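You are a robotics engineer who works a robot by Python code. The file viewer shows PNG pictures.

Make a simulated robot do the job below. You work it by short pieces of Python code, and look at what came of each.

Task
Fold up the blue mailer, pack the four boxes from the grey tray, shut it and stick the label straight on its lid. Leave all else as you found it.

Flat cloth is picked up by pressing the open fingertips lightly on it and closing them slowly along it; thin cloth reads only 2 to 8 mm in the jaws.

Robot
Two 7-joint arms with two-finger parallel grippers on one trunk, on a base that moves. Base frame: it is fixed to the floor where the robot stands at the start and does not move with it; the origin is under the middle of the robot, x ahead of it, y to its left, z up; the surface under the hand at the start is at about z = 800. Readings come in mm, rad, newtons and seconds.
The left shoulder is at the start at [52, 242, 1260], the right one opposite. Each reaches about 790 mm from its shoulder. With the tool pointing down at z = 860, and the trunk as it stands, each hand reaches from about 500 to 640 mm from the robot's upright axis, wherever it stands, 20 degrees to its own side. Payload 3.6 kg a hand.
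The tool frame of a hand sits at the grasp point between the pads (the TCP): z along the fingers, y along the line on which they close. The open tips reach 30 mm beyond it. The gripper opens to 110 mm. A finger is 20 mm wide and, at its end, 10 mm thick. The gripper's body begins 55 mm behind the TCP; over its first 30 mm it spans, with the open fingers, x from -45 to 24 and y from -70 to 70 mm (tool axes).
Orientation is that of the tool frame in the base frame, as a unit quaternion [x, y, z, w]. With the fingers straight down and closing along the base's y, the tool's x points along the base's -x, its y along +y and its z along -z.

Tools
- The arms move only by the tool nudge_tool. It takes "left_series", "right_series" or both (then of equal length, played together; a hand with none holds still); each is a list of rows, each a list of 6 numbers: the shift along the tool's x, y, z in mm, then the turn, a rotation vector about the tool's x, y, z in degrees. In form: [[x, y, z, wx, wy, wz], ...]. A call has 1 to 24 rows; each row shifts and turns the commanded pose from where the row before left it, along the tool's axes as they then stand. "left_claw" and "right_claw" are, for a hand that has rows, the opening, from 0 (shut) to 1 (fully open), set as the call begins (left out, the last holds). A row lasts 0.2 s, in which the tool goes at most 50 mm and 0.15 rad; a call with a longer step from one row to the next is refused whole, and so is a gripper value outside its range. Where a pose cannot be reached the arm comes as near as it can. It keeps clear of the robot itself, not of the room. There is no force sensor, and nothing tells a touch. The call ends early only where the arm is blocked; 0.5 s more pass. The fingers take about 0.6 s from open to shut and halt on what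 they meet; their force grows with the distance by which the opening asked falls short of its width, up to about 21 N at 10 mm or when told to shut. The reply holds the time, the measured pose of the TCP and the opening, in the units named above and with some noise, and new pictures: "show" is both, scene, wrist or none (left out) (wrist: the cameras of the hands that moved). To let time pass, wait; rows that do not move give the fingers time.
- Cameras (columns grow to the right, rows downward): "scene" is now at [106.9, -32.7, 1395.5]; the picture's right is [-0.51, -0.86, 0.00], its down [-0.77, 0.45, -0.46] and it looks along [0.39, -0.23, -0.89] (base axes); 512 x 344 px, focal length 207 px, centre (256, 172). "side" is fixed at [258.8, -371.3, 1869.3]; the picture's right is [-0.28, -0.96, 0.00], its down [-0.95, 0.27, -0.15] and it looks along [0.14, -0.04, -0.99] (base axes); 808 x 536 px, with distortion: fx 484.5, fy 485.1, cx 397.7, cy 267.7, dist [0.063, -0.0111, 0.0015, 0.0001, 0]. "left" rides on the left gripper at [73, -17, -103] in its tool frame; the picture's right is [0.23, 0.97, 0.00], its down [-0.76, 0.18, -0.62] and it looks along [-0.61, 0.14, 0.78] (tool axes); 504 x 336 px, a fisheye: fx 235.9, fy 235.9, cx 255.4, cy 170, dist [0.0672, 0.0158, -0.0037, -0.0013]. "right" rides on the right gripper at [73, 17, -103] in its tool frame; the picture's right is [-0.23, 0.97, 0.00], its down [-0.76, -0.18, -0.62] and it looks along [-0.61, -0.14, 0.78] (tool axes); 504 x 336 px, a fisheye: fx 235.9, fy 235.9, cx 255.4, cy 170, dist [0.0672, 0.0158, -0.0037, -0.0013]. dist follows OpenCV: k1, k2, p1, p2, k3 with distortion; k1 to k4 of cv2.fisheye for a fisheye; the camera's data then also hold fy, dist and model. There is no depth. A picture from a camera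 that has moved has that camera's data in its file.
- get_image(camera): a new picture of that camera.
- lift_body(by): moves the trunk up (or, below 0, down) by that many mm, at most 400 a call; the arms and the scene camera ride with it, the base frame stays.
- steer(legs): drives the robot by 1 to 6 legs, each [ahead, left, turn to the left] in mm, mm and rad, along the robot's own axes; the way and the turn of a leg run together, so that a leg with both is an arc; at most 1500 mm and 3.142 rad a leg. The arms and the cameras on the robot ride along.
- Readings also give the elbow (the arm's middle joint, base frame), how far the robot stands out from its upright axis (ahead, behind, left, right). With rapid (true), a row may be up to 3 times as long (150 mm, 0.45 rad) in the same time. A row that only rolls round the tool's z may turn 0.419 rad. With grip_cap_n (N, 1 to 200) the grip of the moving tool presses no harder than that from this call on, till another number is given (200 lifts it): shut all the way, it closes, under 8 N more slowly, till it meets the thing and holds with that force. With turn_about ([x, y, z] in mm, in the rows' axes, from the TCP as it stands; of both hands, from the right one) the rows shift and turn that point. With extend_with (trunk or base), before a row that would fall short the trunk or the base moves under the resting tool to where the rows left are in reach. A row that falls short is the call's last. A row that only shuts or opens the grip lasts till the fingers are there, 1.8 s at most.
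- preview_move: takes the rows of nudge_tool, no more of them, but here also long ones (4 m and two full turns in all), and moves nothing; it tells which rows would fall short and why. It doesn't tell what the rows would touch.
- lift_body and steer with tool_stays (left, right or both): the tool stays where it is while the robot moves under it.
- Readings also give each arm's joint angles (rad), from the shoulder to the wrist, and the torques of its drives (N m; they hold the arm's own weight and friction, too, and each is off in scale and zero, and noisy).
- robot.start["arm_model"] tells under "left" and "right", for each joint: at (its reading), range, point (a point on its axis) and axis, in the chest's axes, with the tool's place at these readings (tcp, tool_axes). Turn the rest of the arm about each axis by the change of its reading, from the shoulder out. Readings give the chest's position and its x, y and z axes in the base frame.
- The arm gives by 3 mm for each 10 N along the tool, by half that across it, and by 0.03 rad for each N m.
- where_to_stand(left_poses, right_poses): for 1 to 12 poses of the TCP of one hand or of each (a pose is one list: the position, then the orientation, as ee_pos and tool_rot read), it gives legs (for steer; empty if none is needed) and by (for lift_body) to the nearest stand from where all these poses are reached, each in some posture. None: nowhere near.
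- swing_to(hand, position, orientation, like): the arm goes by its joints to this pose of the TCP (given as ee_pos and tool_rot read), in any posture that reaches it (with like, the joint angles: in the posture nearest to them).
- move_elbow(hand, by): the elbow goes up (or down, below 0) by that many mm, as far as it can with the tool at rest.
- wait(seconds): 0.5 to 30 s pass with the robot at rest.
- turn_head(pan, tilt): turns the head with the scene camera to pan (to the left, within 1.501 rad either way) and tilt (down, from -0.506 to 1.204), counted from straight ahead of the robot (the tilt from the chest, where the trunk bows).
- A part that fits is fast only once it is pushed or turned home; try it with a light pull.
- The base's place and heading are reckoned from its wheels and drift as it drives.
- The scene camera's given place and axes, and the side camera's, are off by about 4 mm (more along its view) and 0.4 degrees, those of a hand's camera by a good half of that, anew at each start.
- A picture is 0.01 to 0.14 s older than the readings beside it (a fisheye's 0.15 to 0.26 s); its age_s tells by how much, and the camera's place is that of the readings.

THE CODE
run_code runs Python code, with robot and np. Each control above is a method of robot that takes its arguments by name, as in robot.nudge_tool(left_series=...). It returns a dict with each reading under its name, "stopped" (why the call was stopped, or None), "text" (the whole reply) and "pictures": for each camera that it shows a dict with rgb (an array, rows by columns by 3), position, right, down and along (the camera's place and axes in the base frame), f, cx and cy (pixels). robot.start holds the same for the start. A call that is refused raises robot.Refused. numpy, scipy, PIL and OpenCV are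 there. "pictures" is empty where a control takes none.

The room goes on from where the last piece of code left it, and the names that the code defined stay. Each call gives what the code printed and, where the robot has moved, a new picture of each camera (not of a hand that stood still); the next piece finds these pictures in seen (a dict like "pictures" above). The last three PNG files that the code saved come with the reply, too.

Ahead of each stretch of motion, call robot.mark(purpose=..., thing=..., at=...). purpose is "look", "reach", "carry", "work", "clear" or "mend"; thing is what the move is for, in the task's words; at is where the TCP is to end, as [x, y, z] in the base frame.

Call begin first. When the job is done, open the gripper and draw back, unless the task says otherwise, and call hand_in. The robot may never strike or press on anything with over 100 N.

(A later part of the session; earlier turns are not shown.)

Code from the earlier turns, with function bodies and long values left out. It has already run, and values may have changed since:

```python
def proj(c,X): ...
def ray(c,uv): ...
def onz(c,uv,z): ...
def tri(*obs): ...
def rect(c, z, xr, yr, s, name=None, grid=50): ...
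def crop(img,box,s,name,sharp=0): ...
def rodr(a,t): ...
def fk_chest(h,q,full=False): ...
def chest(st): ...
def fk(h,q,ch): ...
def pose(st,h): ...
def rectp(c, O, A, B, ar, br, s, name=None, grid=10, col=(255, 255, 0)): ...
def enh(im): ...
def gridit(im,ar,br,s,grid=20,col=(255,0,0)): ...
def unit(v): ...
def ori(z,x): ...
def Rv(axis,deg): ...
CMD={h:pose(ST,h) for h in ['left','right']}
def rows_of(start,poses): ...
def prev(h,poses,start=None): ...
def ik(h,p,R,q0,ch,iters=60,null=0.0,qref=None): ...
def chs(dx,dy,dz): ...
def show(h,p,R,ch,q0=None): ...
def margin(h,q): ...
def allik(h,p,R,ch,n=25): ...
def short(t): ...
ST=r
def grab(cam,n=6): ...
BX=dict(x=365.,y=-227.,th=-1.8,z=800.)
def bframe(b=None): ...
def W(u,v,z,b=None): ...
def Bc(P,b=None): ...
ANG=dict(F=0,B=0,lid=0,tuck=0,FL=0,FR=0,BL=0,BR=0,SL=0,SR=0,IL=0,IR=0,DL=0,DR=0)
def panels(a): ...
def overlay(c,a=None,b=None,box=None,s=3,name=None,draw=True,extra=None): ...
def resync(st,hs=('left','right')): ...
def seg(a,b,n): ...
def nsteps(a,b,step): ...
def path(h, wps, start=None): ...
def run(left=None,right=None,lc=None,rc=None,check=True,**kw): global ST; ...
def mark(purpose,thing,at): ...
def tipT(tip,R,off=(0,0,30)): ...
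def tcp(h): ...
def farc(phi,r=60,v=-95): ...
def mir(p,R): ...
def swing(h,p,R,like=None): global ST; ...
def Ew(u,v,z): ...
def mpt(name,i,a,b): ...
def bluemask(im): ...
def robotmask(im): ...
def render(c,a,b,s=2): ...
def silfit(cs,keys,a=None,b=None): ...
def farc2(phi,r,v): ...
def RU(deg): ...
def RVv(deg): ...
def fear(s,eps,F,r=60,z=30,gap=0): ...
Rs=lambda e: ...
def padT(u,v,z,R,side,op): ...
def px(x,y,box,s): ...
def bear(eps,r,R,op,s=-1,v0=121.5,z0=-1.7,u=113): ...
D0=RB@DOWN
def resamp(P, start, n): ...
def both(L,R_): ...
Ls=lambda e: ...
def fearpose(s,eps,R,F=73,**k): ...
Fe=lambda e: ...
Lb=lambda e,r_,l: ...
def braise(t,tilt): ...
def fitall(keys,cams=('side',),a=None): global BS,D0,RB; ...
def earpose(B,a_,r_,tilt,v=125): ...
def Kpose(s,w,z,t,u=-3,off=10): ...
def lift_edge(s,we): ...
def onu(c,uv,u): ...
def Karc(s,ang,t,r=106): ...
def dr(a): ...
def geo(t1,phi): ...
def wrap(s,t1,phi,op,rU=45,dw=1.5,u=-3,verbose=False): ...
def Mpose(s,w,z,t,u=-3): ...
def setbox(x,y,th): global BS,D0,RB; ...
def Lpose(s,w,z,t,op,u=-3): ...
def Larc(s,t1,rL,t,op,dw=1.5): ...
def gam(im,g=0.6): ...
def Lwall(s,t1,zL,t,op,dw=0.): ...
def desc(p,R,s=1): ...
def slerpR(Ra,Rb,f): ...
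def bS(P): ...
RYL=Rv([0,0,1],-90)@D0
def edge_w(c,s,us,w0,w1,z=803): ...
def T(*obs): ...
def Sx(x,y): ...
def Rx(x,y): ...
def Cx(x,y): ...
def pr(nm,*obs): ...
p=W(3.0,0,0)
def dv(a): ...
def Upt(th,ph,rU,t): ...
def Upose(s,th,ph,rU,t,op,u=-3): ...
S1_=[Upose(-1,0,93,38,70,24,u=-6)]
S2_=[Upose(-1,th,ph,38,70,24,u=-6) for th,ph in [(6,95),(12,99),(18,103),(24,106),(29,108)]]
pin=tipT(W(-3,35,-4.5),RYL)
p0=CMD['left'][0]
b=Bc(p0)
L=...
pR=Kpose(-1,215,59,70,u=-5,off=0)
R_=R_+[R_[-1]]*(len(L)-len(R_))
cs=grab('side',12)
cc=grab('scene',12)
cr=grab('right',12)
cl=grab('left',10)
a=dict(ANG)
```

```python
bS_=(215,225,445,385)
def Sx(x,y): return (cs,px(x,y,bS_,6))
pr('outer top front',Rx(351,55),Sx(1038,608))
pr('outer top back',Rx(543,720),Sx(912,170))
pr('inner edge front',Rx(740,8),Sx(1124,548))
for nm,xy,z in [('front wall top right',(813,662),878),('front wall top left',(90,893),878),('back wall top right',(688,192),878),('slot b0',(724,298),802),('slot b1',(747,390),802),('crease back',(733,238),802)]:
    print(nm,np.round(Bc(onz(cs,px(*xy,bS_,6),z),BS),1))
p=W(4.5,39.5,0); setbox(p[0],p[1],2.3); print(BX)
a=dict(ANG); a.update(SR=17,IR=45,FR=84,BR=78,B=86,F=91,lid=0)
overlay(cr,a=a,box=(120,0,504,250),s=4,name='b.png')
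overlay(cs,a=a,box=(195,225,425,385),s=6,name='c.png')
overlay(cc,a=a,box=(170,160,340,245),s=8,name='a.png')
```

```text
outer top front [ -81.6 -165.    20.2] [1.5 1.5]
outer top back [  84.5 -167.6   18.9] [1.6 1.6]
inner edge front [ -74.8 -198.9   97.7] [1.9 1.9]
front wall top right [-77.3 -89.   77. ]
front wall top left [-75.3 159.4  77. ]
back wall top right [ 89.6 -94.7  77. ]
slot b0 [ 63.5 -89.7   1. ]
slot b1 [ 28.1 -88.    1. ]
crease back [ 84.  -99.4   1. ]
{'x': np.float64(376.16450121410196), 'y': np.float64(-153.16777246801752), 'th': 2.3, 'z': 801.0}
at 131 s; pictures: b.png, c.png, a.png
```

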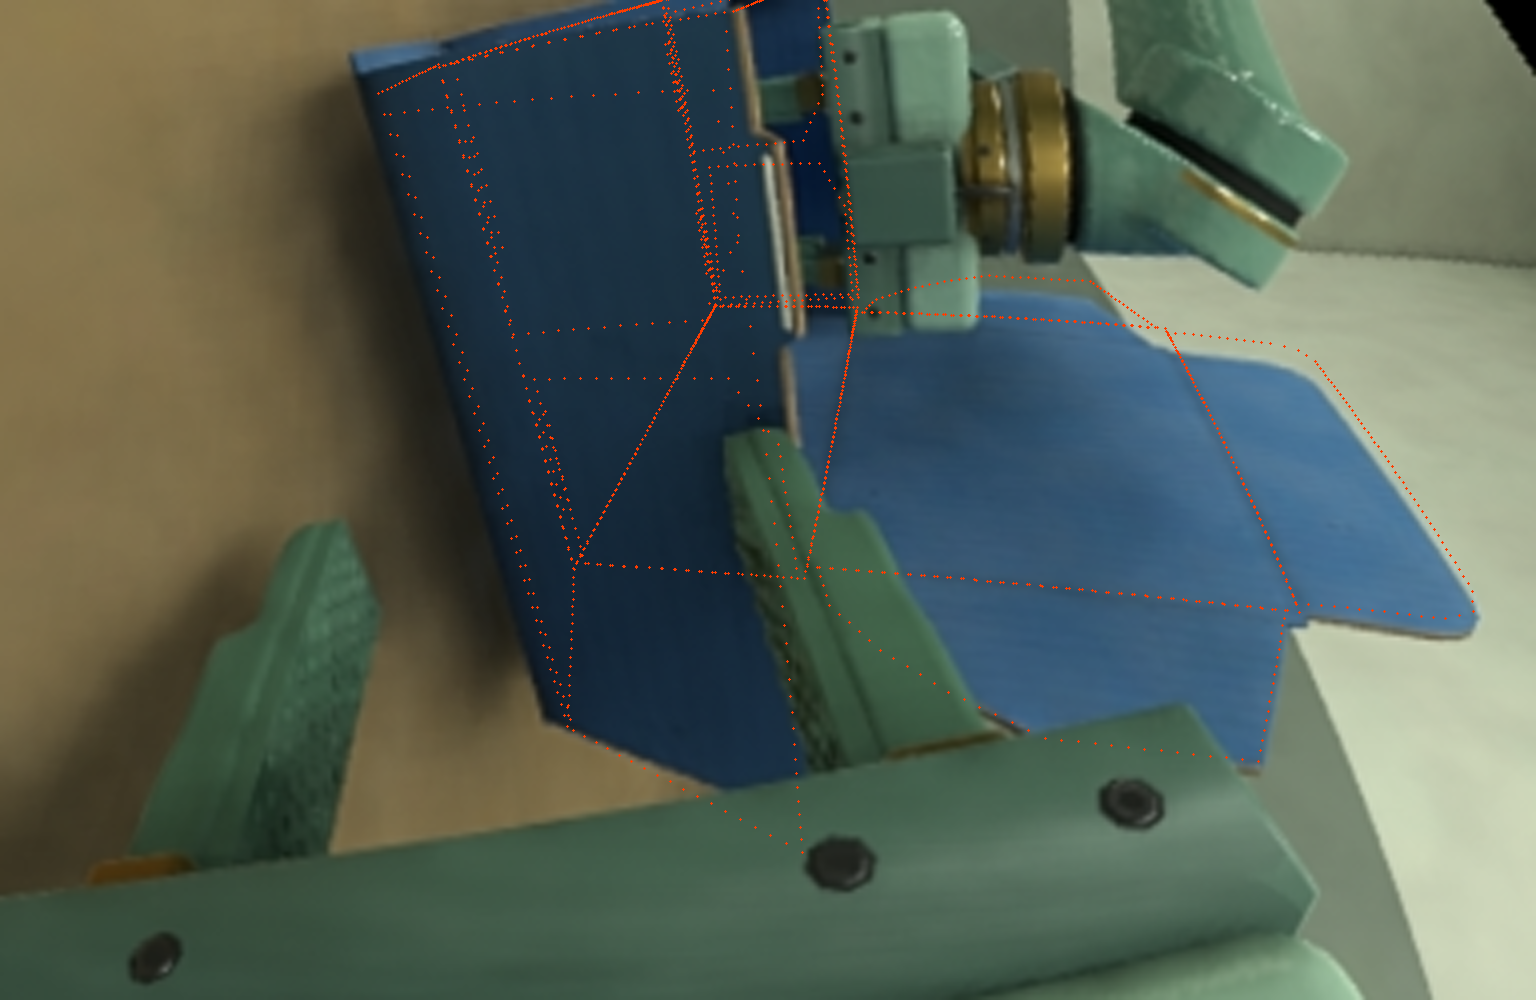

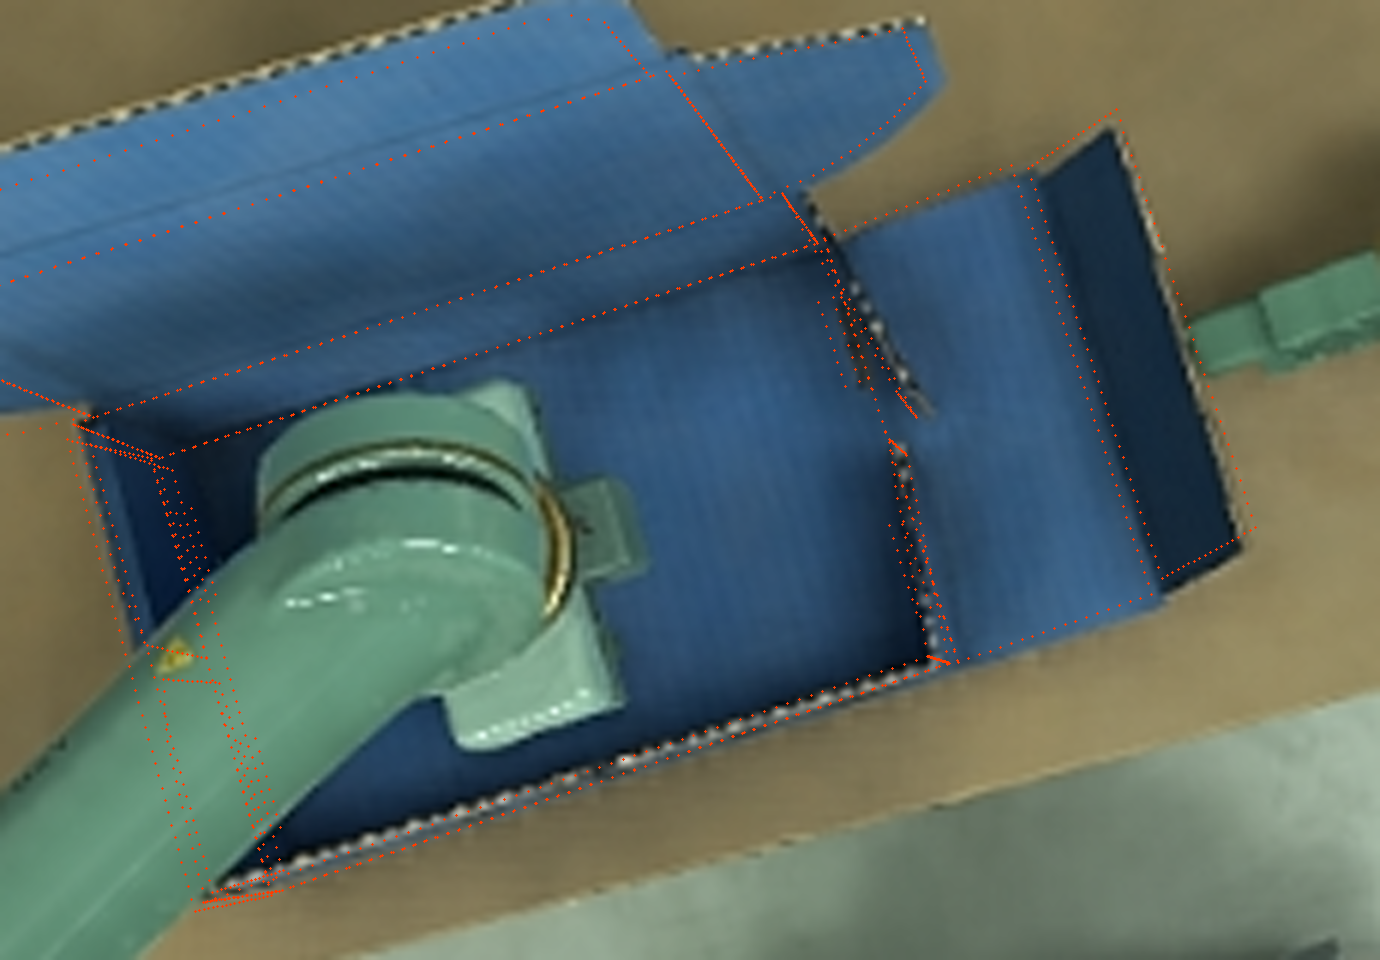

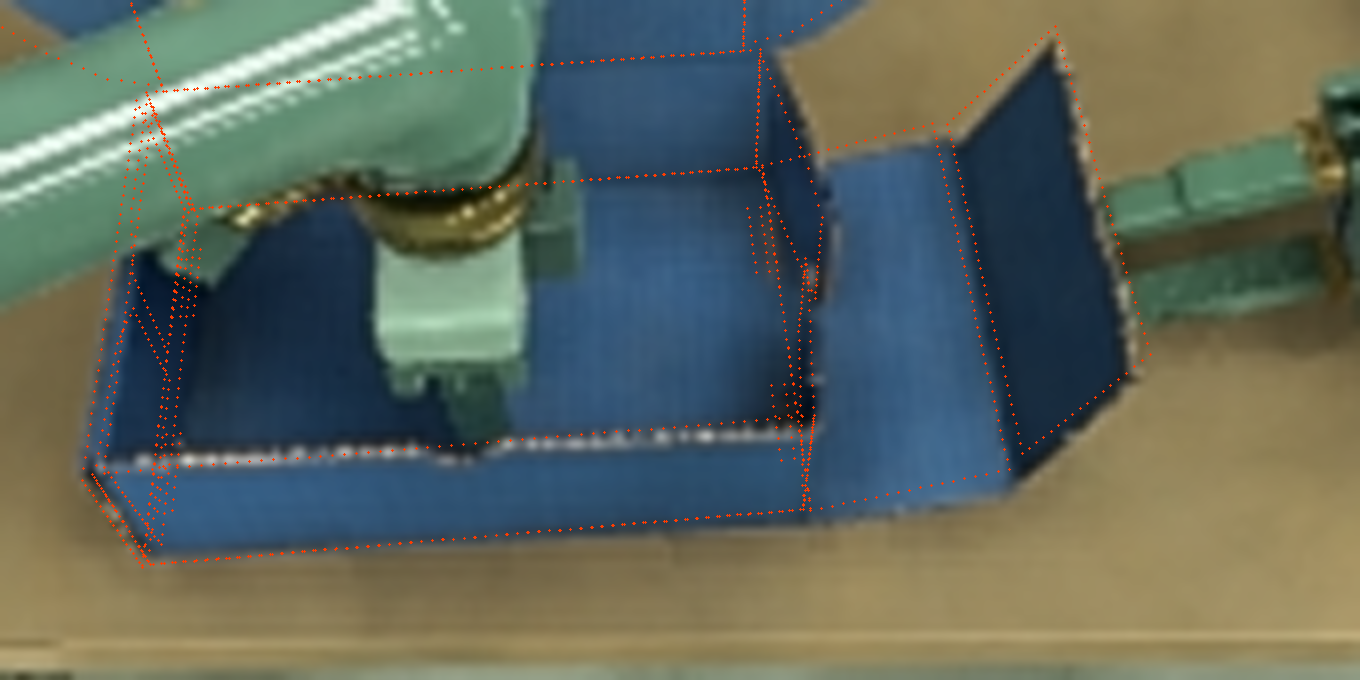

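```python
p=W(-1.7,-4.0,0); setbox(p[0],p[1],0.8); print(BX)
RYL=Rv([0,0,1],-90)@D0
a=dict(ANG); a.update(SR=14.5,IR=51,FR=84,BR=78,B=86,F=92,lid=0); ANG.update(a)
print('left',Bc(CMD['left'][0]),'right',desc(*CMD['right'],-1))
b=Bc(CMD['left'][0])
pin=tipT(W(-2,40,-5.5),RYL)
L=path('left',[(tipT(W(b[0],b[1]+1,7),RYL),RYL,12),(tipT(W(-2,36,10),RYL),RYL,20),(tipT(W(-2,40,3),RYL),RYL,10),(pin,RYL,4.5)])
R_=path('right',[(*Lpose(-1,265,15,66,60),5)])
mark('mend','floor of the blue mailer (pin it further left)',pin)
run(**both(L,R_))
cs=grab('side',12); cc=grab('scene',12); cr=grab('right',12)
overlay(cr,box=(120,0,504,250),s=4,name='b.png')
overlay(cs,box=(195,225,425,385),s=6,name='c.png')
seq=[Lpose(-1,*x,60) for x in [(245,15,66.5),(225,15.5,67),(206,16,68),(193,19,70)]]+[Larc(-1,*x,60) for x in [(25,63,71),(35,62,71),(47,61,69)]]
for x in seq: print(desc(*x,-1))
for th,ph in [(58,130),(66,135),(73,140),(80,146),(85,152),(88,158),(89,165),(89,174),(89,183)]:
    x=wrap(-1,th,ph,60,rU=44,verbose=True); print(desc(*x,-1))
```

```text
{'x': np.float64(374.62639791253764), 'y': np.float64(-157.23277409578066), 'th': 0.8, 'z': 801.0}
left [-5.84975411 -0.54816156 25.5       ] right [ -4.8 250.6  59.   70. ]
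left box [-1.1 40.5 32.1] err [0.9 0.5 7.6] [-0.2 -0.   0. ] w 47.2 q [ 0.94  0.38 -1.28  1.43  1.47 -1.77 -0.02]
right box [  -3.4 -280.9   52.7] err [-0.4 -0.7 -1.9] [ 0.3 -0.1 -0.2] w 60.1 q [ 0.59  0.63 -0.68  1.05  2.51 -1.57  0.22]
[ -3.  233.   42.5  66.5]
[ -3.  213.3  43.1  67. ]
[ -3.  194.8  43.8  68. ]
[ -3.  182.7  47.2  70. ]
[ -3.  177.4  53.8  71. ]
[ -3.  171.3  62.9  71. ]
[ -3.  161.3  71.7  69. ]
58 130 U [141.6 107.7] rL 61.0 tilt 70.6
[ -3.  153.   79.4  70.6]
66 135 U [128.3 110.2] rL 62.1 tilt 64.1
[ -3.  142.8  83.2  64.1]
73 140 U [115.9 110.6] rL 62.7 tilt 58.2
[ -3.  133.3  85.1  58.2]
80 146 U [103.1 108.9] rL 63.0 tilt 51.7
[ -3.  123.1  85.4  51.7]
85 152 U [ 93.2 105.7] rL 62.7 tilt 46.2
[ -3.  115.5  84.   46.2]
88 158 U [ 86.6 101.5] rL 61.7 tilt 41.6
[ -3.  110.5  81.6  41.6]
89 165 U [83.  96.2] rL 59.4 tilt 37.9
[ -3.  108.2  77.8  37.9]
89 174 U [81.1 89.1] rL 54.7 tilt 35.0
[ -3.  107.2  71.9  35. ]
89 183 U [80.3 81.8] rL 48.5 tilt 33.9
[ -3.  106.7  65.1  33.9]
at 133 s; pictures: scene, right, left, side, b.png, c.png
```

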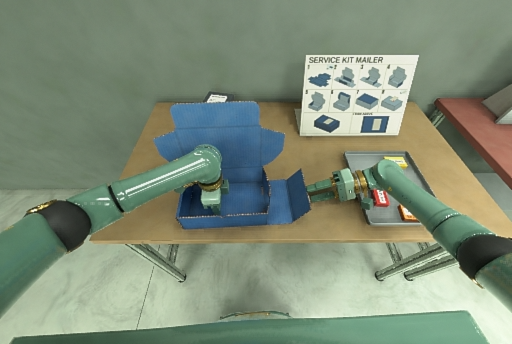

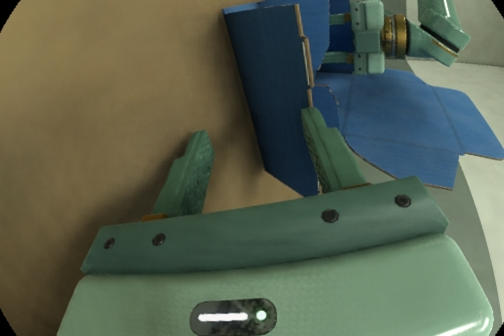

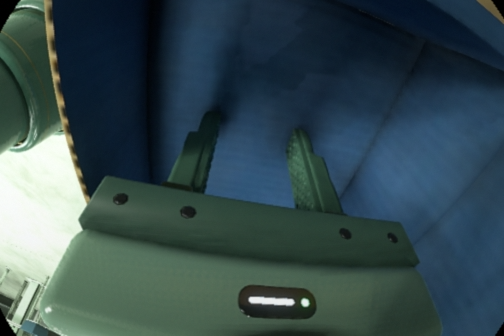

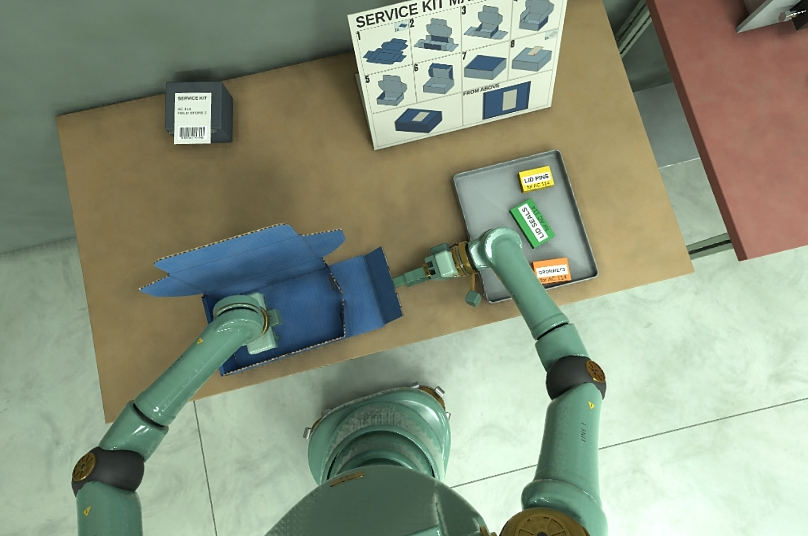

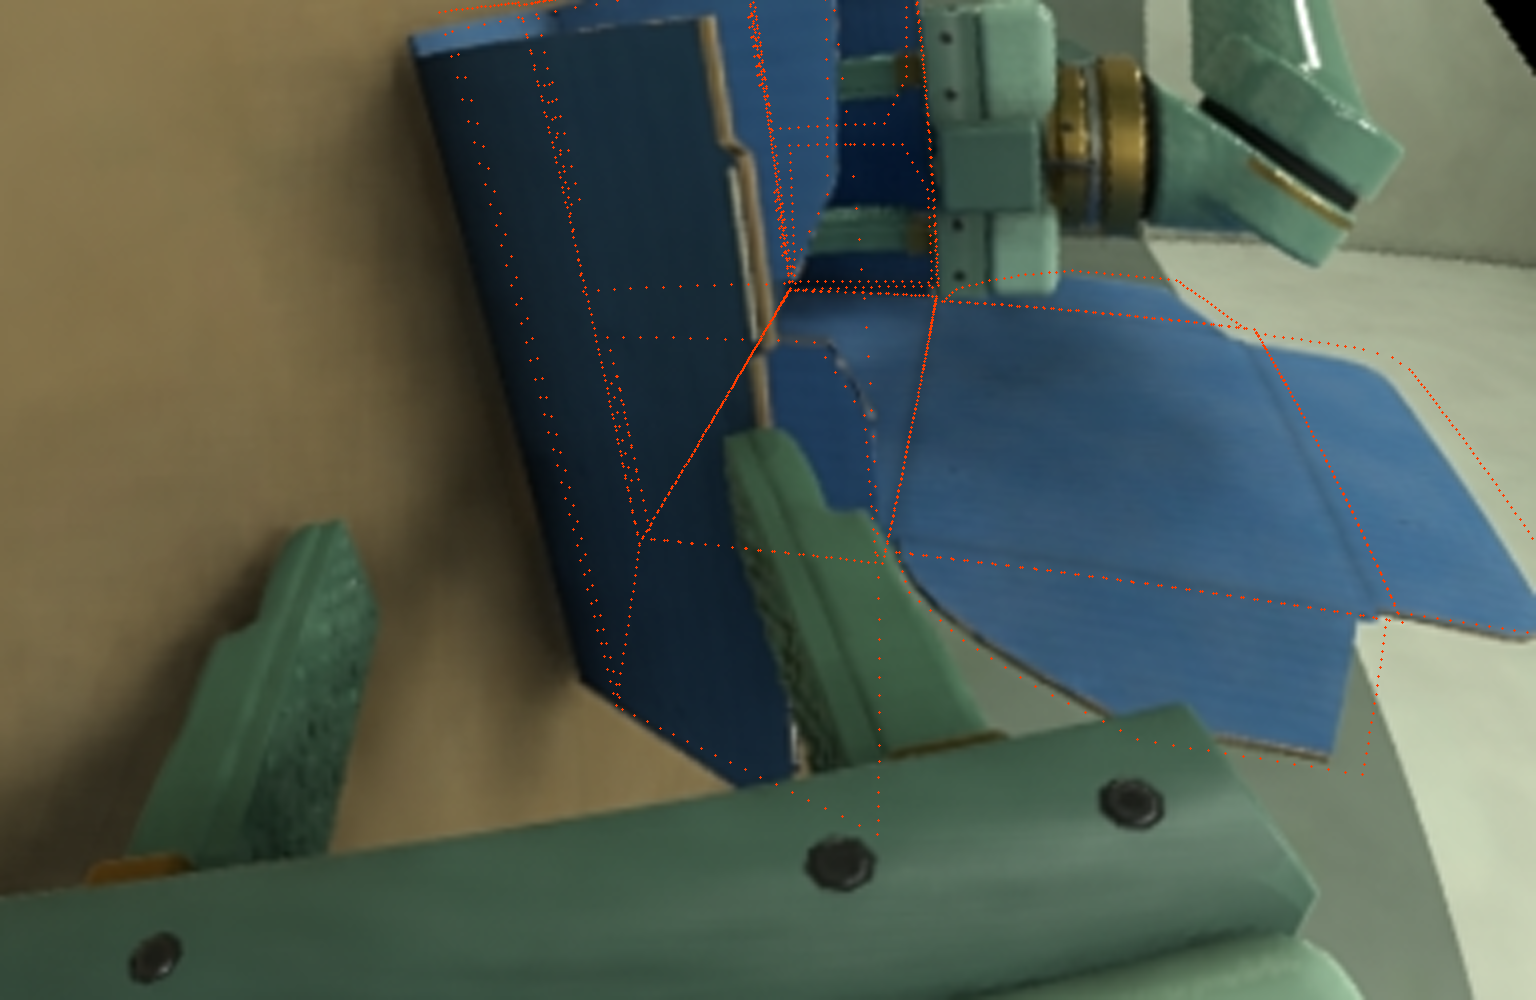

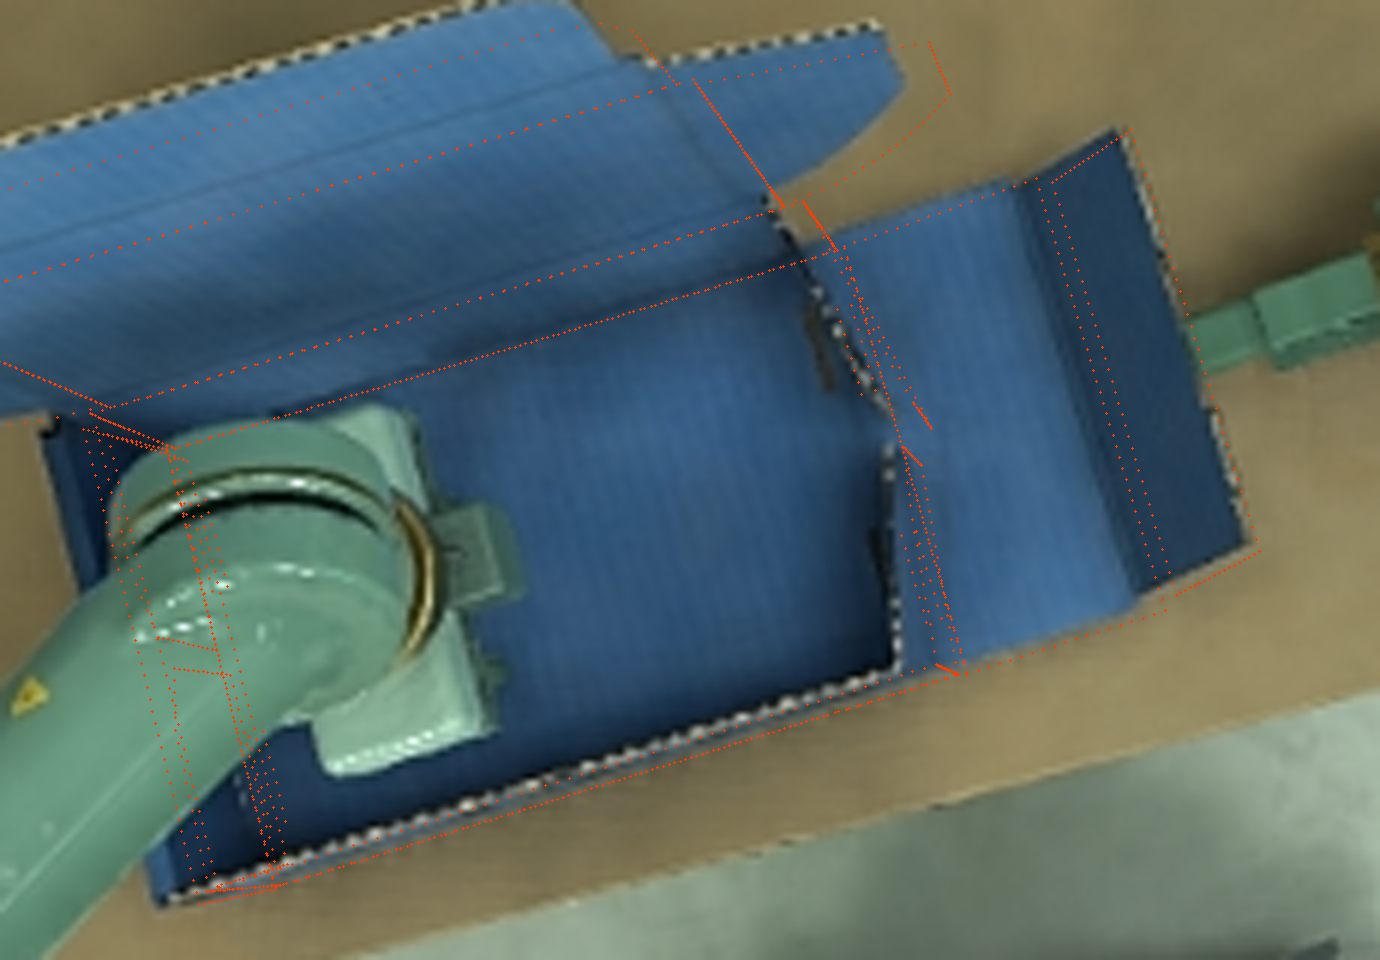

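```python
bS_=(195,225,425,385)
pr('outer top front',Rx(410,38),Sx(1135,607))
pr('outer top back',Rx(581,682),Sx(1003,178))
pr('inner edge front',Rx(707,17),Sx(1251,541))
for nm,xy,z in [('front wall top right',(897,670),878),('front wall top left',(170,900),878),('back wall top right',(765,197),878),('slot b0',(810,306),802),('slot b1',(832,392),802),('slot f0',(875,530),802),('left wall top back',(42,432),880),('left wall top front',(157,907),880)]:
    print(nm,np.round(Bc(onz(cs,px(*xy,bS_,6),z),BS),1))
```

```text
outer top front [ -78.2 -193.5    6.3] [0.9 0.9]
outer top back [  87.9 -191.2    3.4] [1.1 1.1]
inner edge front [ -71.2 -238.7   76.3] [1. 1.]
front wall top right [ -77.7 -113.1   77. ]
front wall top left [-78.  135.9  77. ]
back wall top right [  90.9 -114.5   77. ]
slot b0 [  62.8 -111.6    1. ]
slot b1 [  29.8 -110.6    1. ]
slot f0 [ -23.5 -111.8    1. ]
left wall top back [ 84.7 139.3  79. ]
left wall top front [-79.  139.8  79. ]
at 133 s; pictures: none, as the robot has not moved
```

```python
p=W(3.8,11.8,0); setbox(p[0],p[1],1.0); print(BX, 'left',Bc(CMD['left'][0]))
def Kpt(th,ph,r):
    T1=np.array([128.,0])+78*dv(th); T2=T1+7*dv((th+ph)/2)
    return T2+r*dv(ph)+1.3*dv(ph-90)
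def KP_(s,th,ph,r,t,op,u=-3,back=0):
    K=Kpt(th,ph,r)+back*dv(ph-90); return Kpose(s,K[0],K[1],t,u=u,off=op/2+10)
def clear_z(p,R,op):
    pts=[(x,y,z) for x in(-45,24) for y in(-70,70) for z in(-55,-85)]
    fin=[(x,sg*(op/2+th),z) for x in(-10,10) for sg in(-1,1) for th,z in((10,30),(14,3))]
    zb=min((p+R@np.array(q))[2] for q in pts)-800.5; zf=min((p+R@np.array(q))[2] for q in fin)-800.5
    return round(zb,1),round(zf,1)
print('now',desc(*CMD['right'],-1))
A=[KP_(-1,4,60,47,62,20,back=9),KP_(-1,4,60,43,60,20,back=2)]+[KP_(-1,th,ph,43,t,20) for th,ph,t in[(5,64,61),(8,68,63),(12,72,66),(16,76,69)]]
for x in A: print(desc(*x,-1),clear_z(*x,20))
B=[Lpose(-1,*x,62) for x in [(228,18,69.5),(215,18.5,70),(202,20,70),(190,23.5,71)]]
print('opened',clear_z(*A[-1],62))
for x in B: print(desc(*x,-1),clear_z(*x,62))
print(prev('right',path('right',[(*A[0],12)])+A[1:]+B))
```

```text
{'x': np.float64(378.2612737757711), 'y': np.float64(-145.38086802718212), 'th': 1.0, 'z': 801.0} left [-5.70152829 28.22007397 24.5       ]
now [ -7.7 264.6  42.4  66. ]
[ -3.  253.6  27.   62. ] (np.float64(5.6), np.float64(9.9))
[ -3.  246.1  27.4  60. ] (np.float64(9.8), np.float64(10.6))
[ -3.  241.2  31.3  61. ] (np.float64(11.8), np.float64(14.4))
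[ -3.  237.2  36.7  63. ] (np.float64(13.4), np.float64(19.4))
[ -3.  232.2  43.1  66. ] (np.float64(14.2), np.float64(25.4))
[ -3.  226.7  49.3  69. ] (np.float64(14.9), np.float64(31.1))
opened (np.float64(14.9), np.float64(11.5))
[ -3.  217.1  47.   69.5] (np.float64(11.7), np.float64(9.1))
[ -3.  204.4  47.6  70. ] (np.float64(11.4), np.float64(9.6))
[ -3.  191.4  49.1  70. ] (np.float64(12.9), np.float64(11.1))
[ -3.  179.9  52.8  71. ] (np.float64(14.8), np.float64(14.5))
every row is in reach
at 133 s; pictures: scene, side
```

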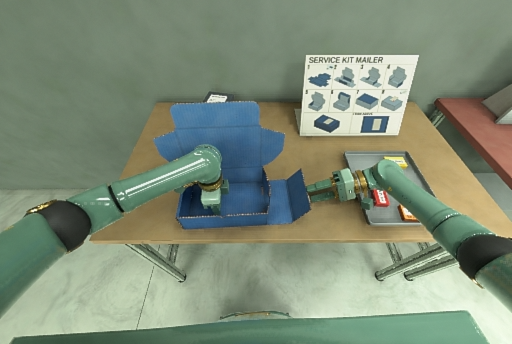

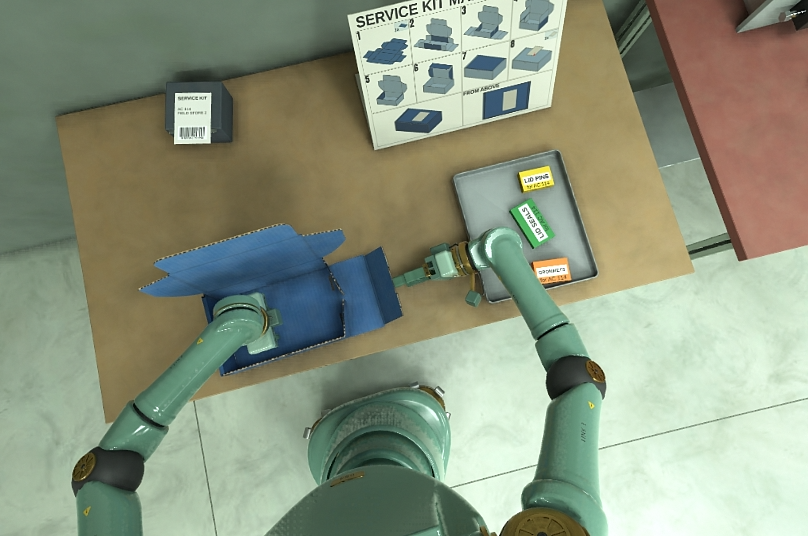

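```python
A[0]=KP_(-1,4,60,50,61,20,back=9)
mark('work','right side wall of the blue mailer (raise)',B[-1][0])
run(right=path('right',[(*A[0],12)])+A[1:],rc=20/110)
run(right=[A[-1],Lpose(-1,232,19,69.5,62),Lpose(-1,220,19,70,62),Lpose(-1,209,19.5,70,62)],rc=62/110)
cs=grab('side',12); cc=grab('scene',12); cr=grab('right',12)
a=dict(ANG); a.update(SR=30,IR=75)
overlay(cr,a=a,box=(120,0,504,250),s=4,name='b.png')
overlay(cs,a=a,box=(195,225,425,385),s=6,name='c.png')
```

```text
right box [  -2.5 -257.4   63.5] err [ 0.6 -2.7  3.5] [ 0.6 -0.2 -0.1] w 22.1 q [ 0.59  0.58 -0.68  1.08  2.5  -1.53  0.23]
right box [  -3.1 -227.5   58.4] err [-0.1 -0.9 -0.5] [ 0.3 -0.1 -0.1] w 62.5 q [ 0.58  0.53 -0.69  1.1   2.46 -1.47  0.23]
at 136 s; pictures: scene, right, side, b.png, c.png
```

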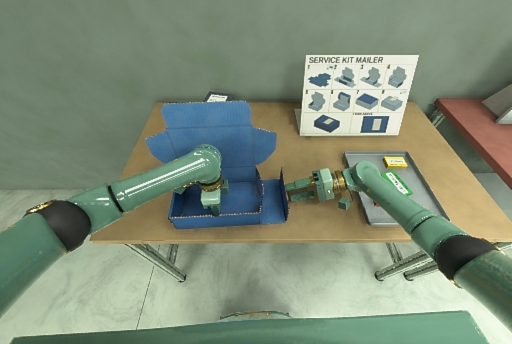

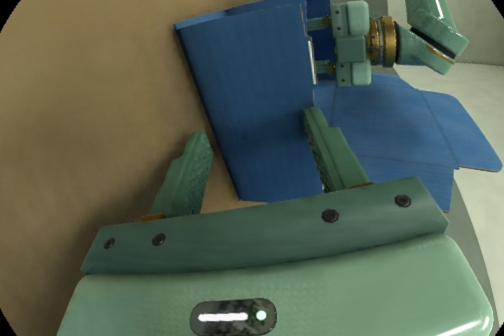

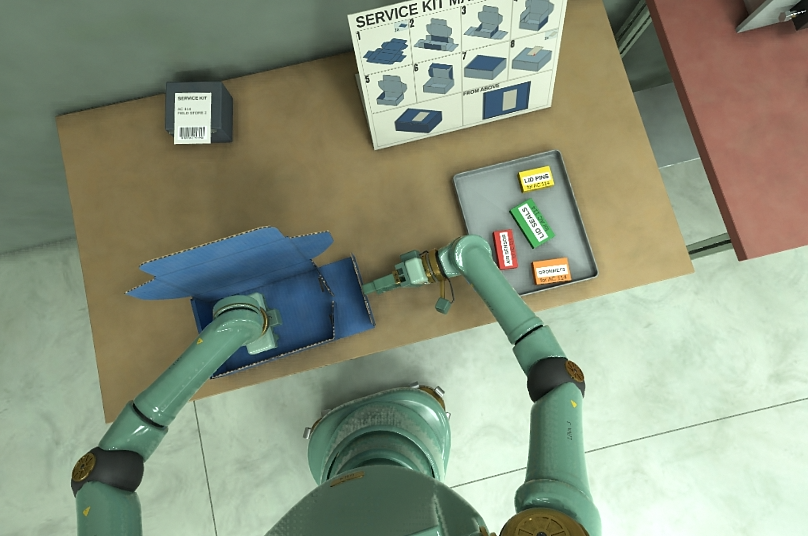

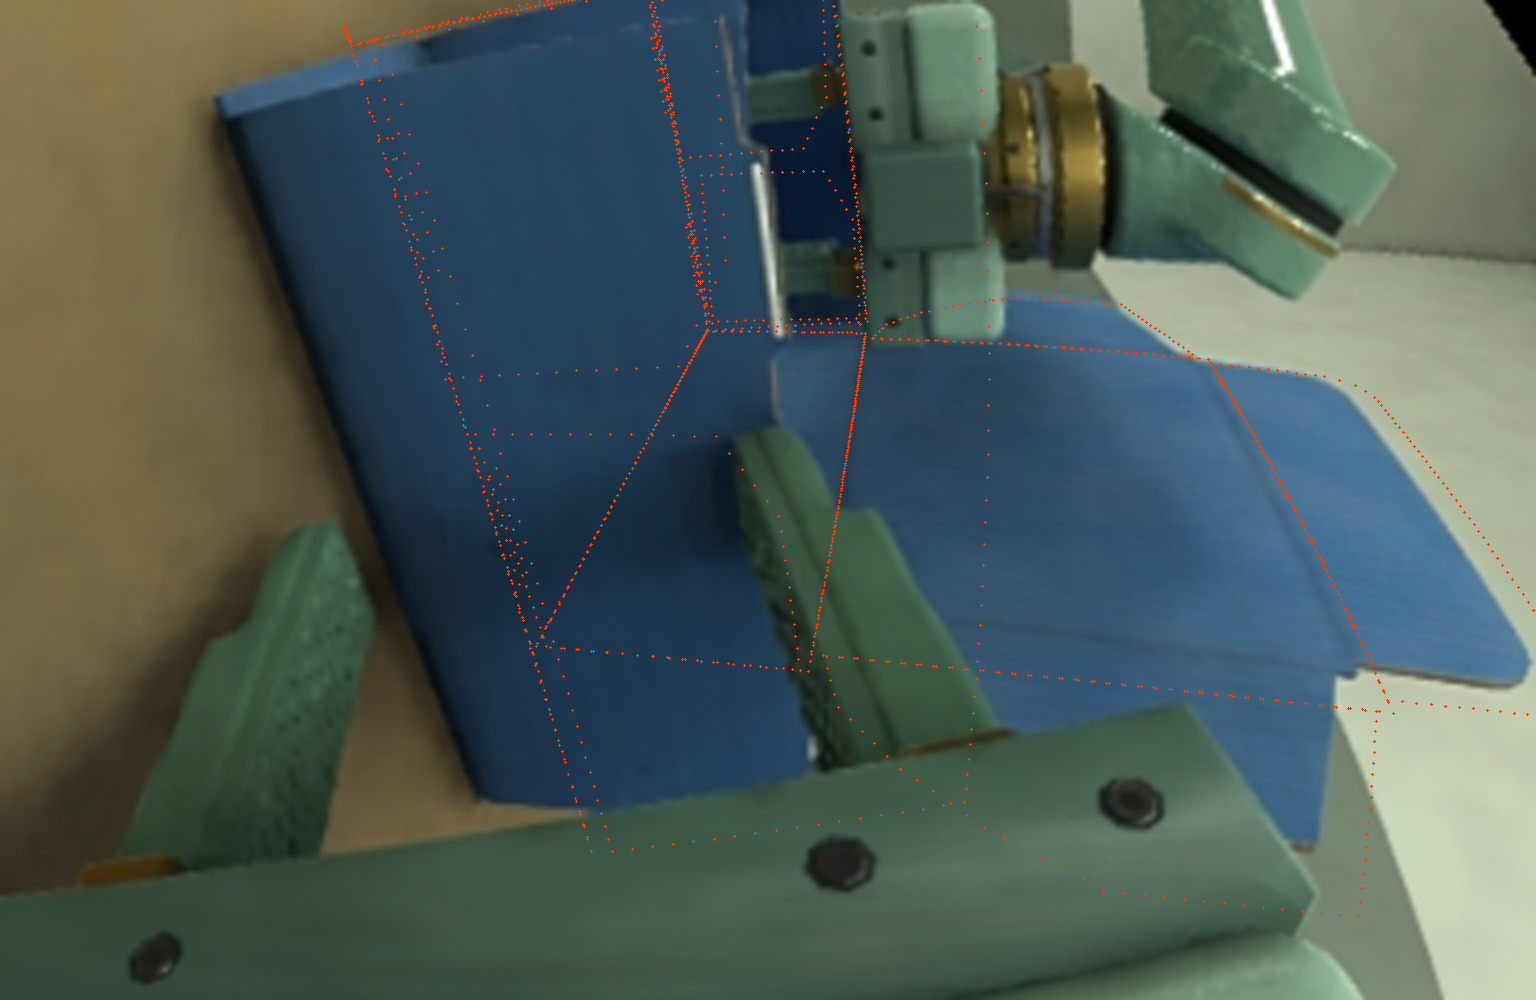

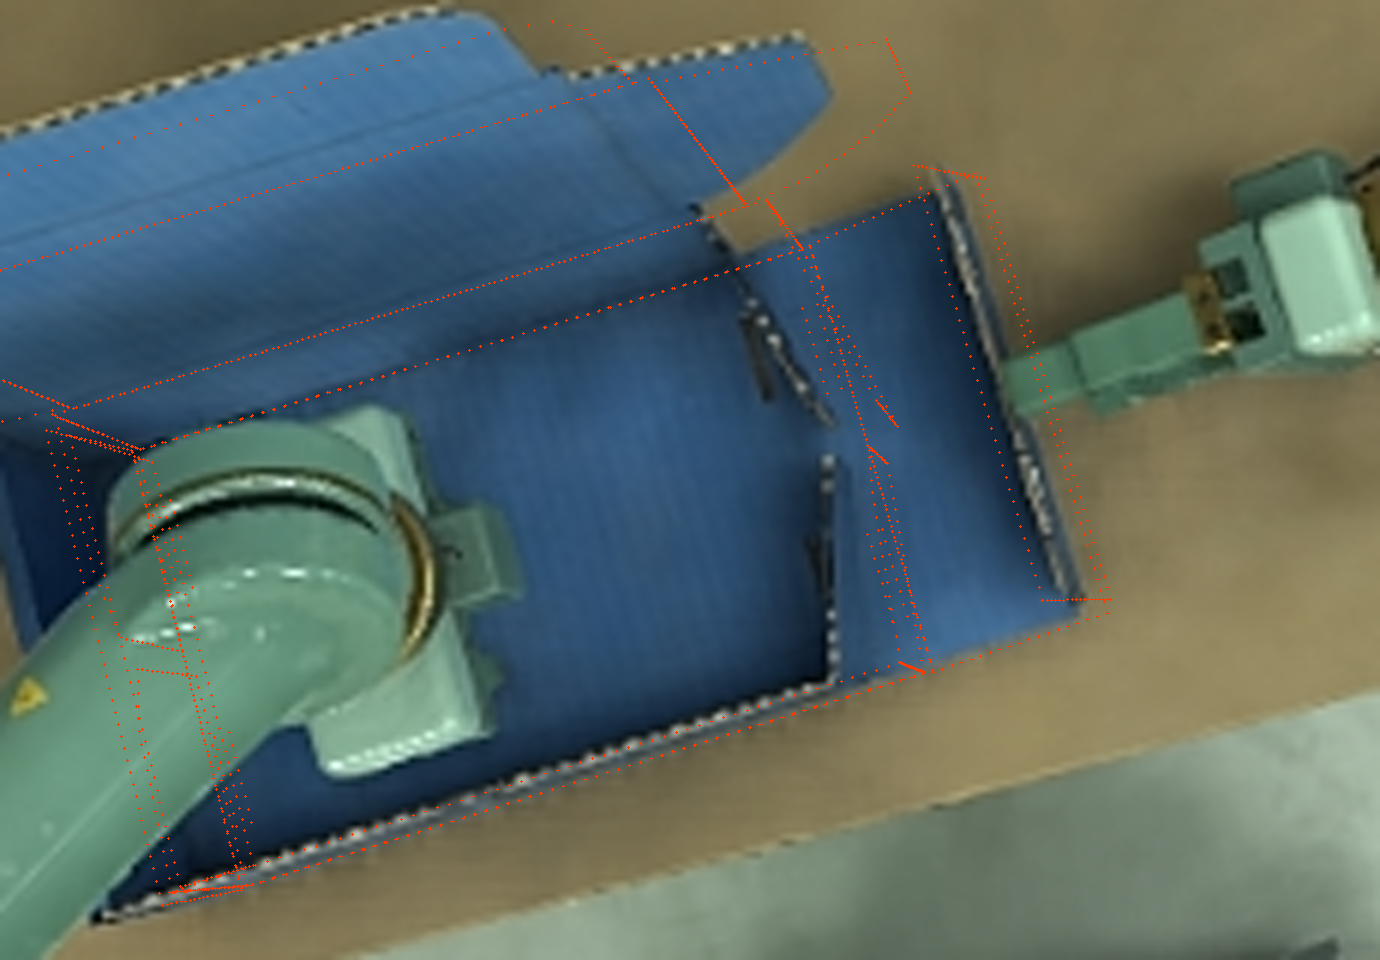

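```python
pr('outer top front',Rx(214,100),Sx(1082,614))
pr('outer top back',Rx(478,800),Sx(948,185))
pr('inner edge front',Rx(722,18),Sx(1070,590))
pr('tab',Rx(757,165),Sx(1048,535))
for nm,xy,z in [('front wall top right',(833,683),878),('front wall top left',(105,915),878),('back wall top right',(697,207),878),('slot b0',(745,320),802),('slot b1',(770,400),802),('slot f0',(815,538),802),('front ear tip',(828,458),872),('back ear low tip',(832,423),811)]:
    print(nm,np.round(Bc(onz(cs,px(*xy,bS_,6),z),BS),1))
print('left',Bc(ST['left_ee_pos']),Bc(CMD['left'][0]))
cl=grab('left',10); crop(gam(cl['rgb'],0.55),(0,0,504,336),2.5,'a.png')
crop(gam(cs['rgb'],0.6),(180,280,260,390),9,'b.png')
```

```text
outer top front [ -78.4 -185.9    6.7] [0.1 0.1]
outer top back [  86.5 -182.5    4. ] [1.6 1.6]
inner edge front [ -72.4 -187.2   86.7] [0.7 0.7]
tab [ -52.7 -185.5   87.9] [0.7 0.7]
front wall top right [ -79.6 -102.9   77. ]
front wall top left [-79.6 145.7  77. ]
back wall top right [  90.2 -103.3   77. ]
slot b0 [ 60.7 -99.3   1. ]
slot b1 [  29.5 -100.     1. ]
slot f0 [ -24.  -101.8    1. ]
front ear tip [  -5.8 -121.6   71. ]
back ear low tip [  13.3 -120.2   10. ]
left [-4.85641658 28.97003646 31.3       ] [-5.70152829 28.22007397 24.5       ]
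at 136 s; pictures: a.png, b.png
```

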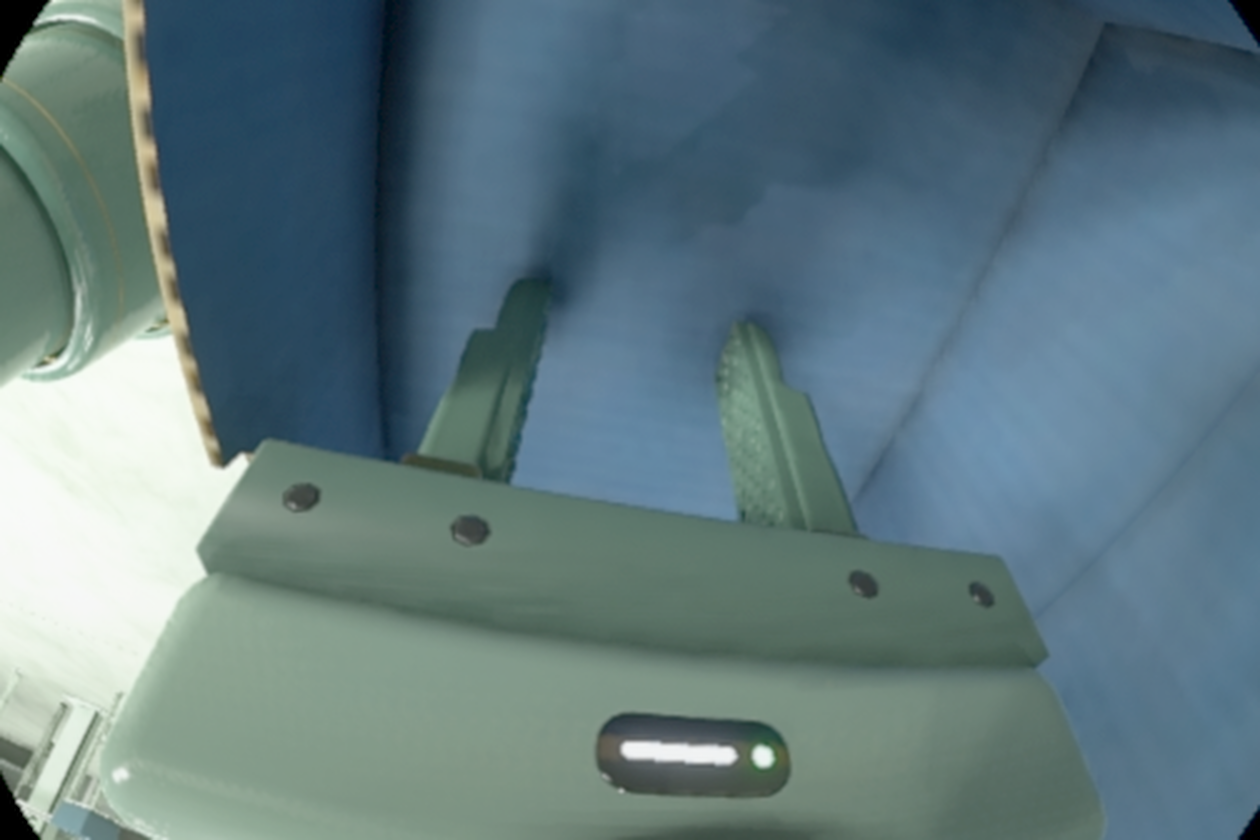

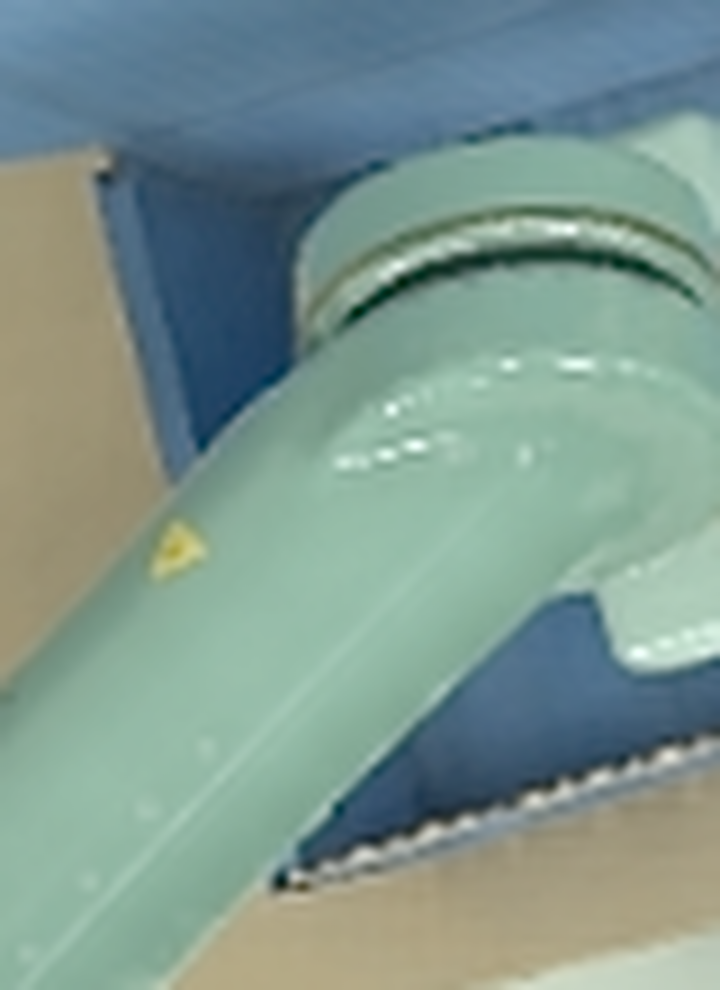

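```python
p=W(1.5,21.6,0); setbox(p[0],p[1],1.2); print(BX,'now',desc(*CMD['right'],-1))
A=[KP_(-1,0,95,57,69,22,u=-4),KP_(-1,0,95,51,66,22),KP_(-1,0,95,45,63,22)]+[KP_(-1,th,ph,45,t,22) for th,ph,t in[(5,97,64),(11,100,66),(17,103,68),(23,105,69.5),(29,107,70),(34,108.5,70)]]
for x in A: print(desc(*x,-1),clear_z(*x,22))
mark('mend','right side wall of the blue mailer (raise)',A[-1][0])
run(right=A[:3],rc=22/110)
cr=grab('right',8)
a=dict(ANG); a.update(SR=0,IR=95,FR=76,BR=76)
overlay(cr,a=a,box=(120,0,504,250),s=4,name='b.png')
```

```text
{'x': np.float64(379.3840733394604), 'y': np.float64(-123.75797920214814), 'th': 1.2, 'z': 801.0} now [ -5.3 220.   48.6  70. ]
[ -4.  214.6  42.5  69. ] (np.float64(8.1), np.float64(23.3))
[ -3.  216.1  36.9  66. ] (np.float64(8.0), np.float64(18.2))
[ -3.  217.6  31.4  63. ] (np.float64(8.1), np.float64(13.2))
[ -3.  215.1  38.2  64. ] (np.float64(13.0), np.float64(19.8))
[ -3.  210.5  46.   66. ] (np.float64(17.1), np.float64(27.3))
[ -3.  205.1  53.5  68. ] (np.float64(21.0), np.float64(34.6))
[ -3.  199.8  60.9  69.5] (np.float64(25.6), np.float64(41.7))
[ -3.  194.1  68.   70. ] (np.float64(31.8), np.float64(48.8))
[ -3.  189.1  73.6  70. ] (np.float64(37.4), np.float64(54.4))
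right box [  -4.  -245.9   44.7] err [-1.  -1.6 -0.3] [ 0.2 -0.2 -0.4] w 22.5 q [ 0.6   0.54 -0.74  1.13  2.32 -1.4   0.28]
at 138 s; pictures: scene, right, side, b.png
```

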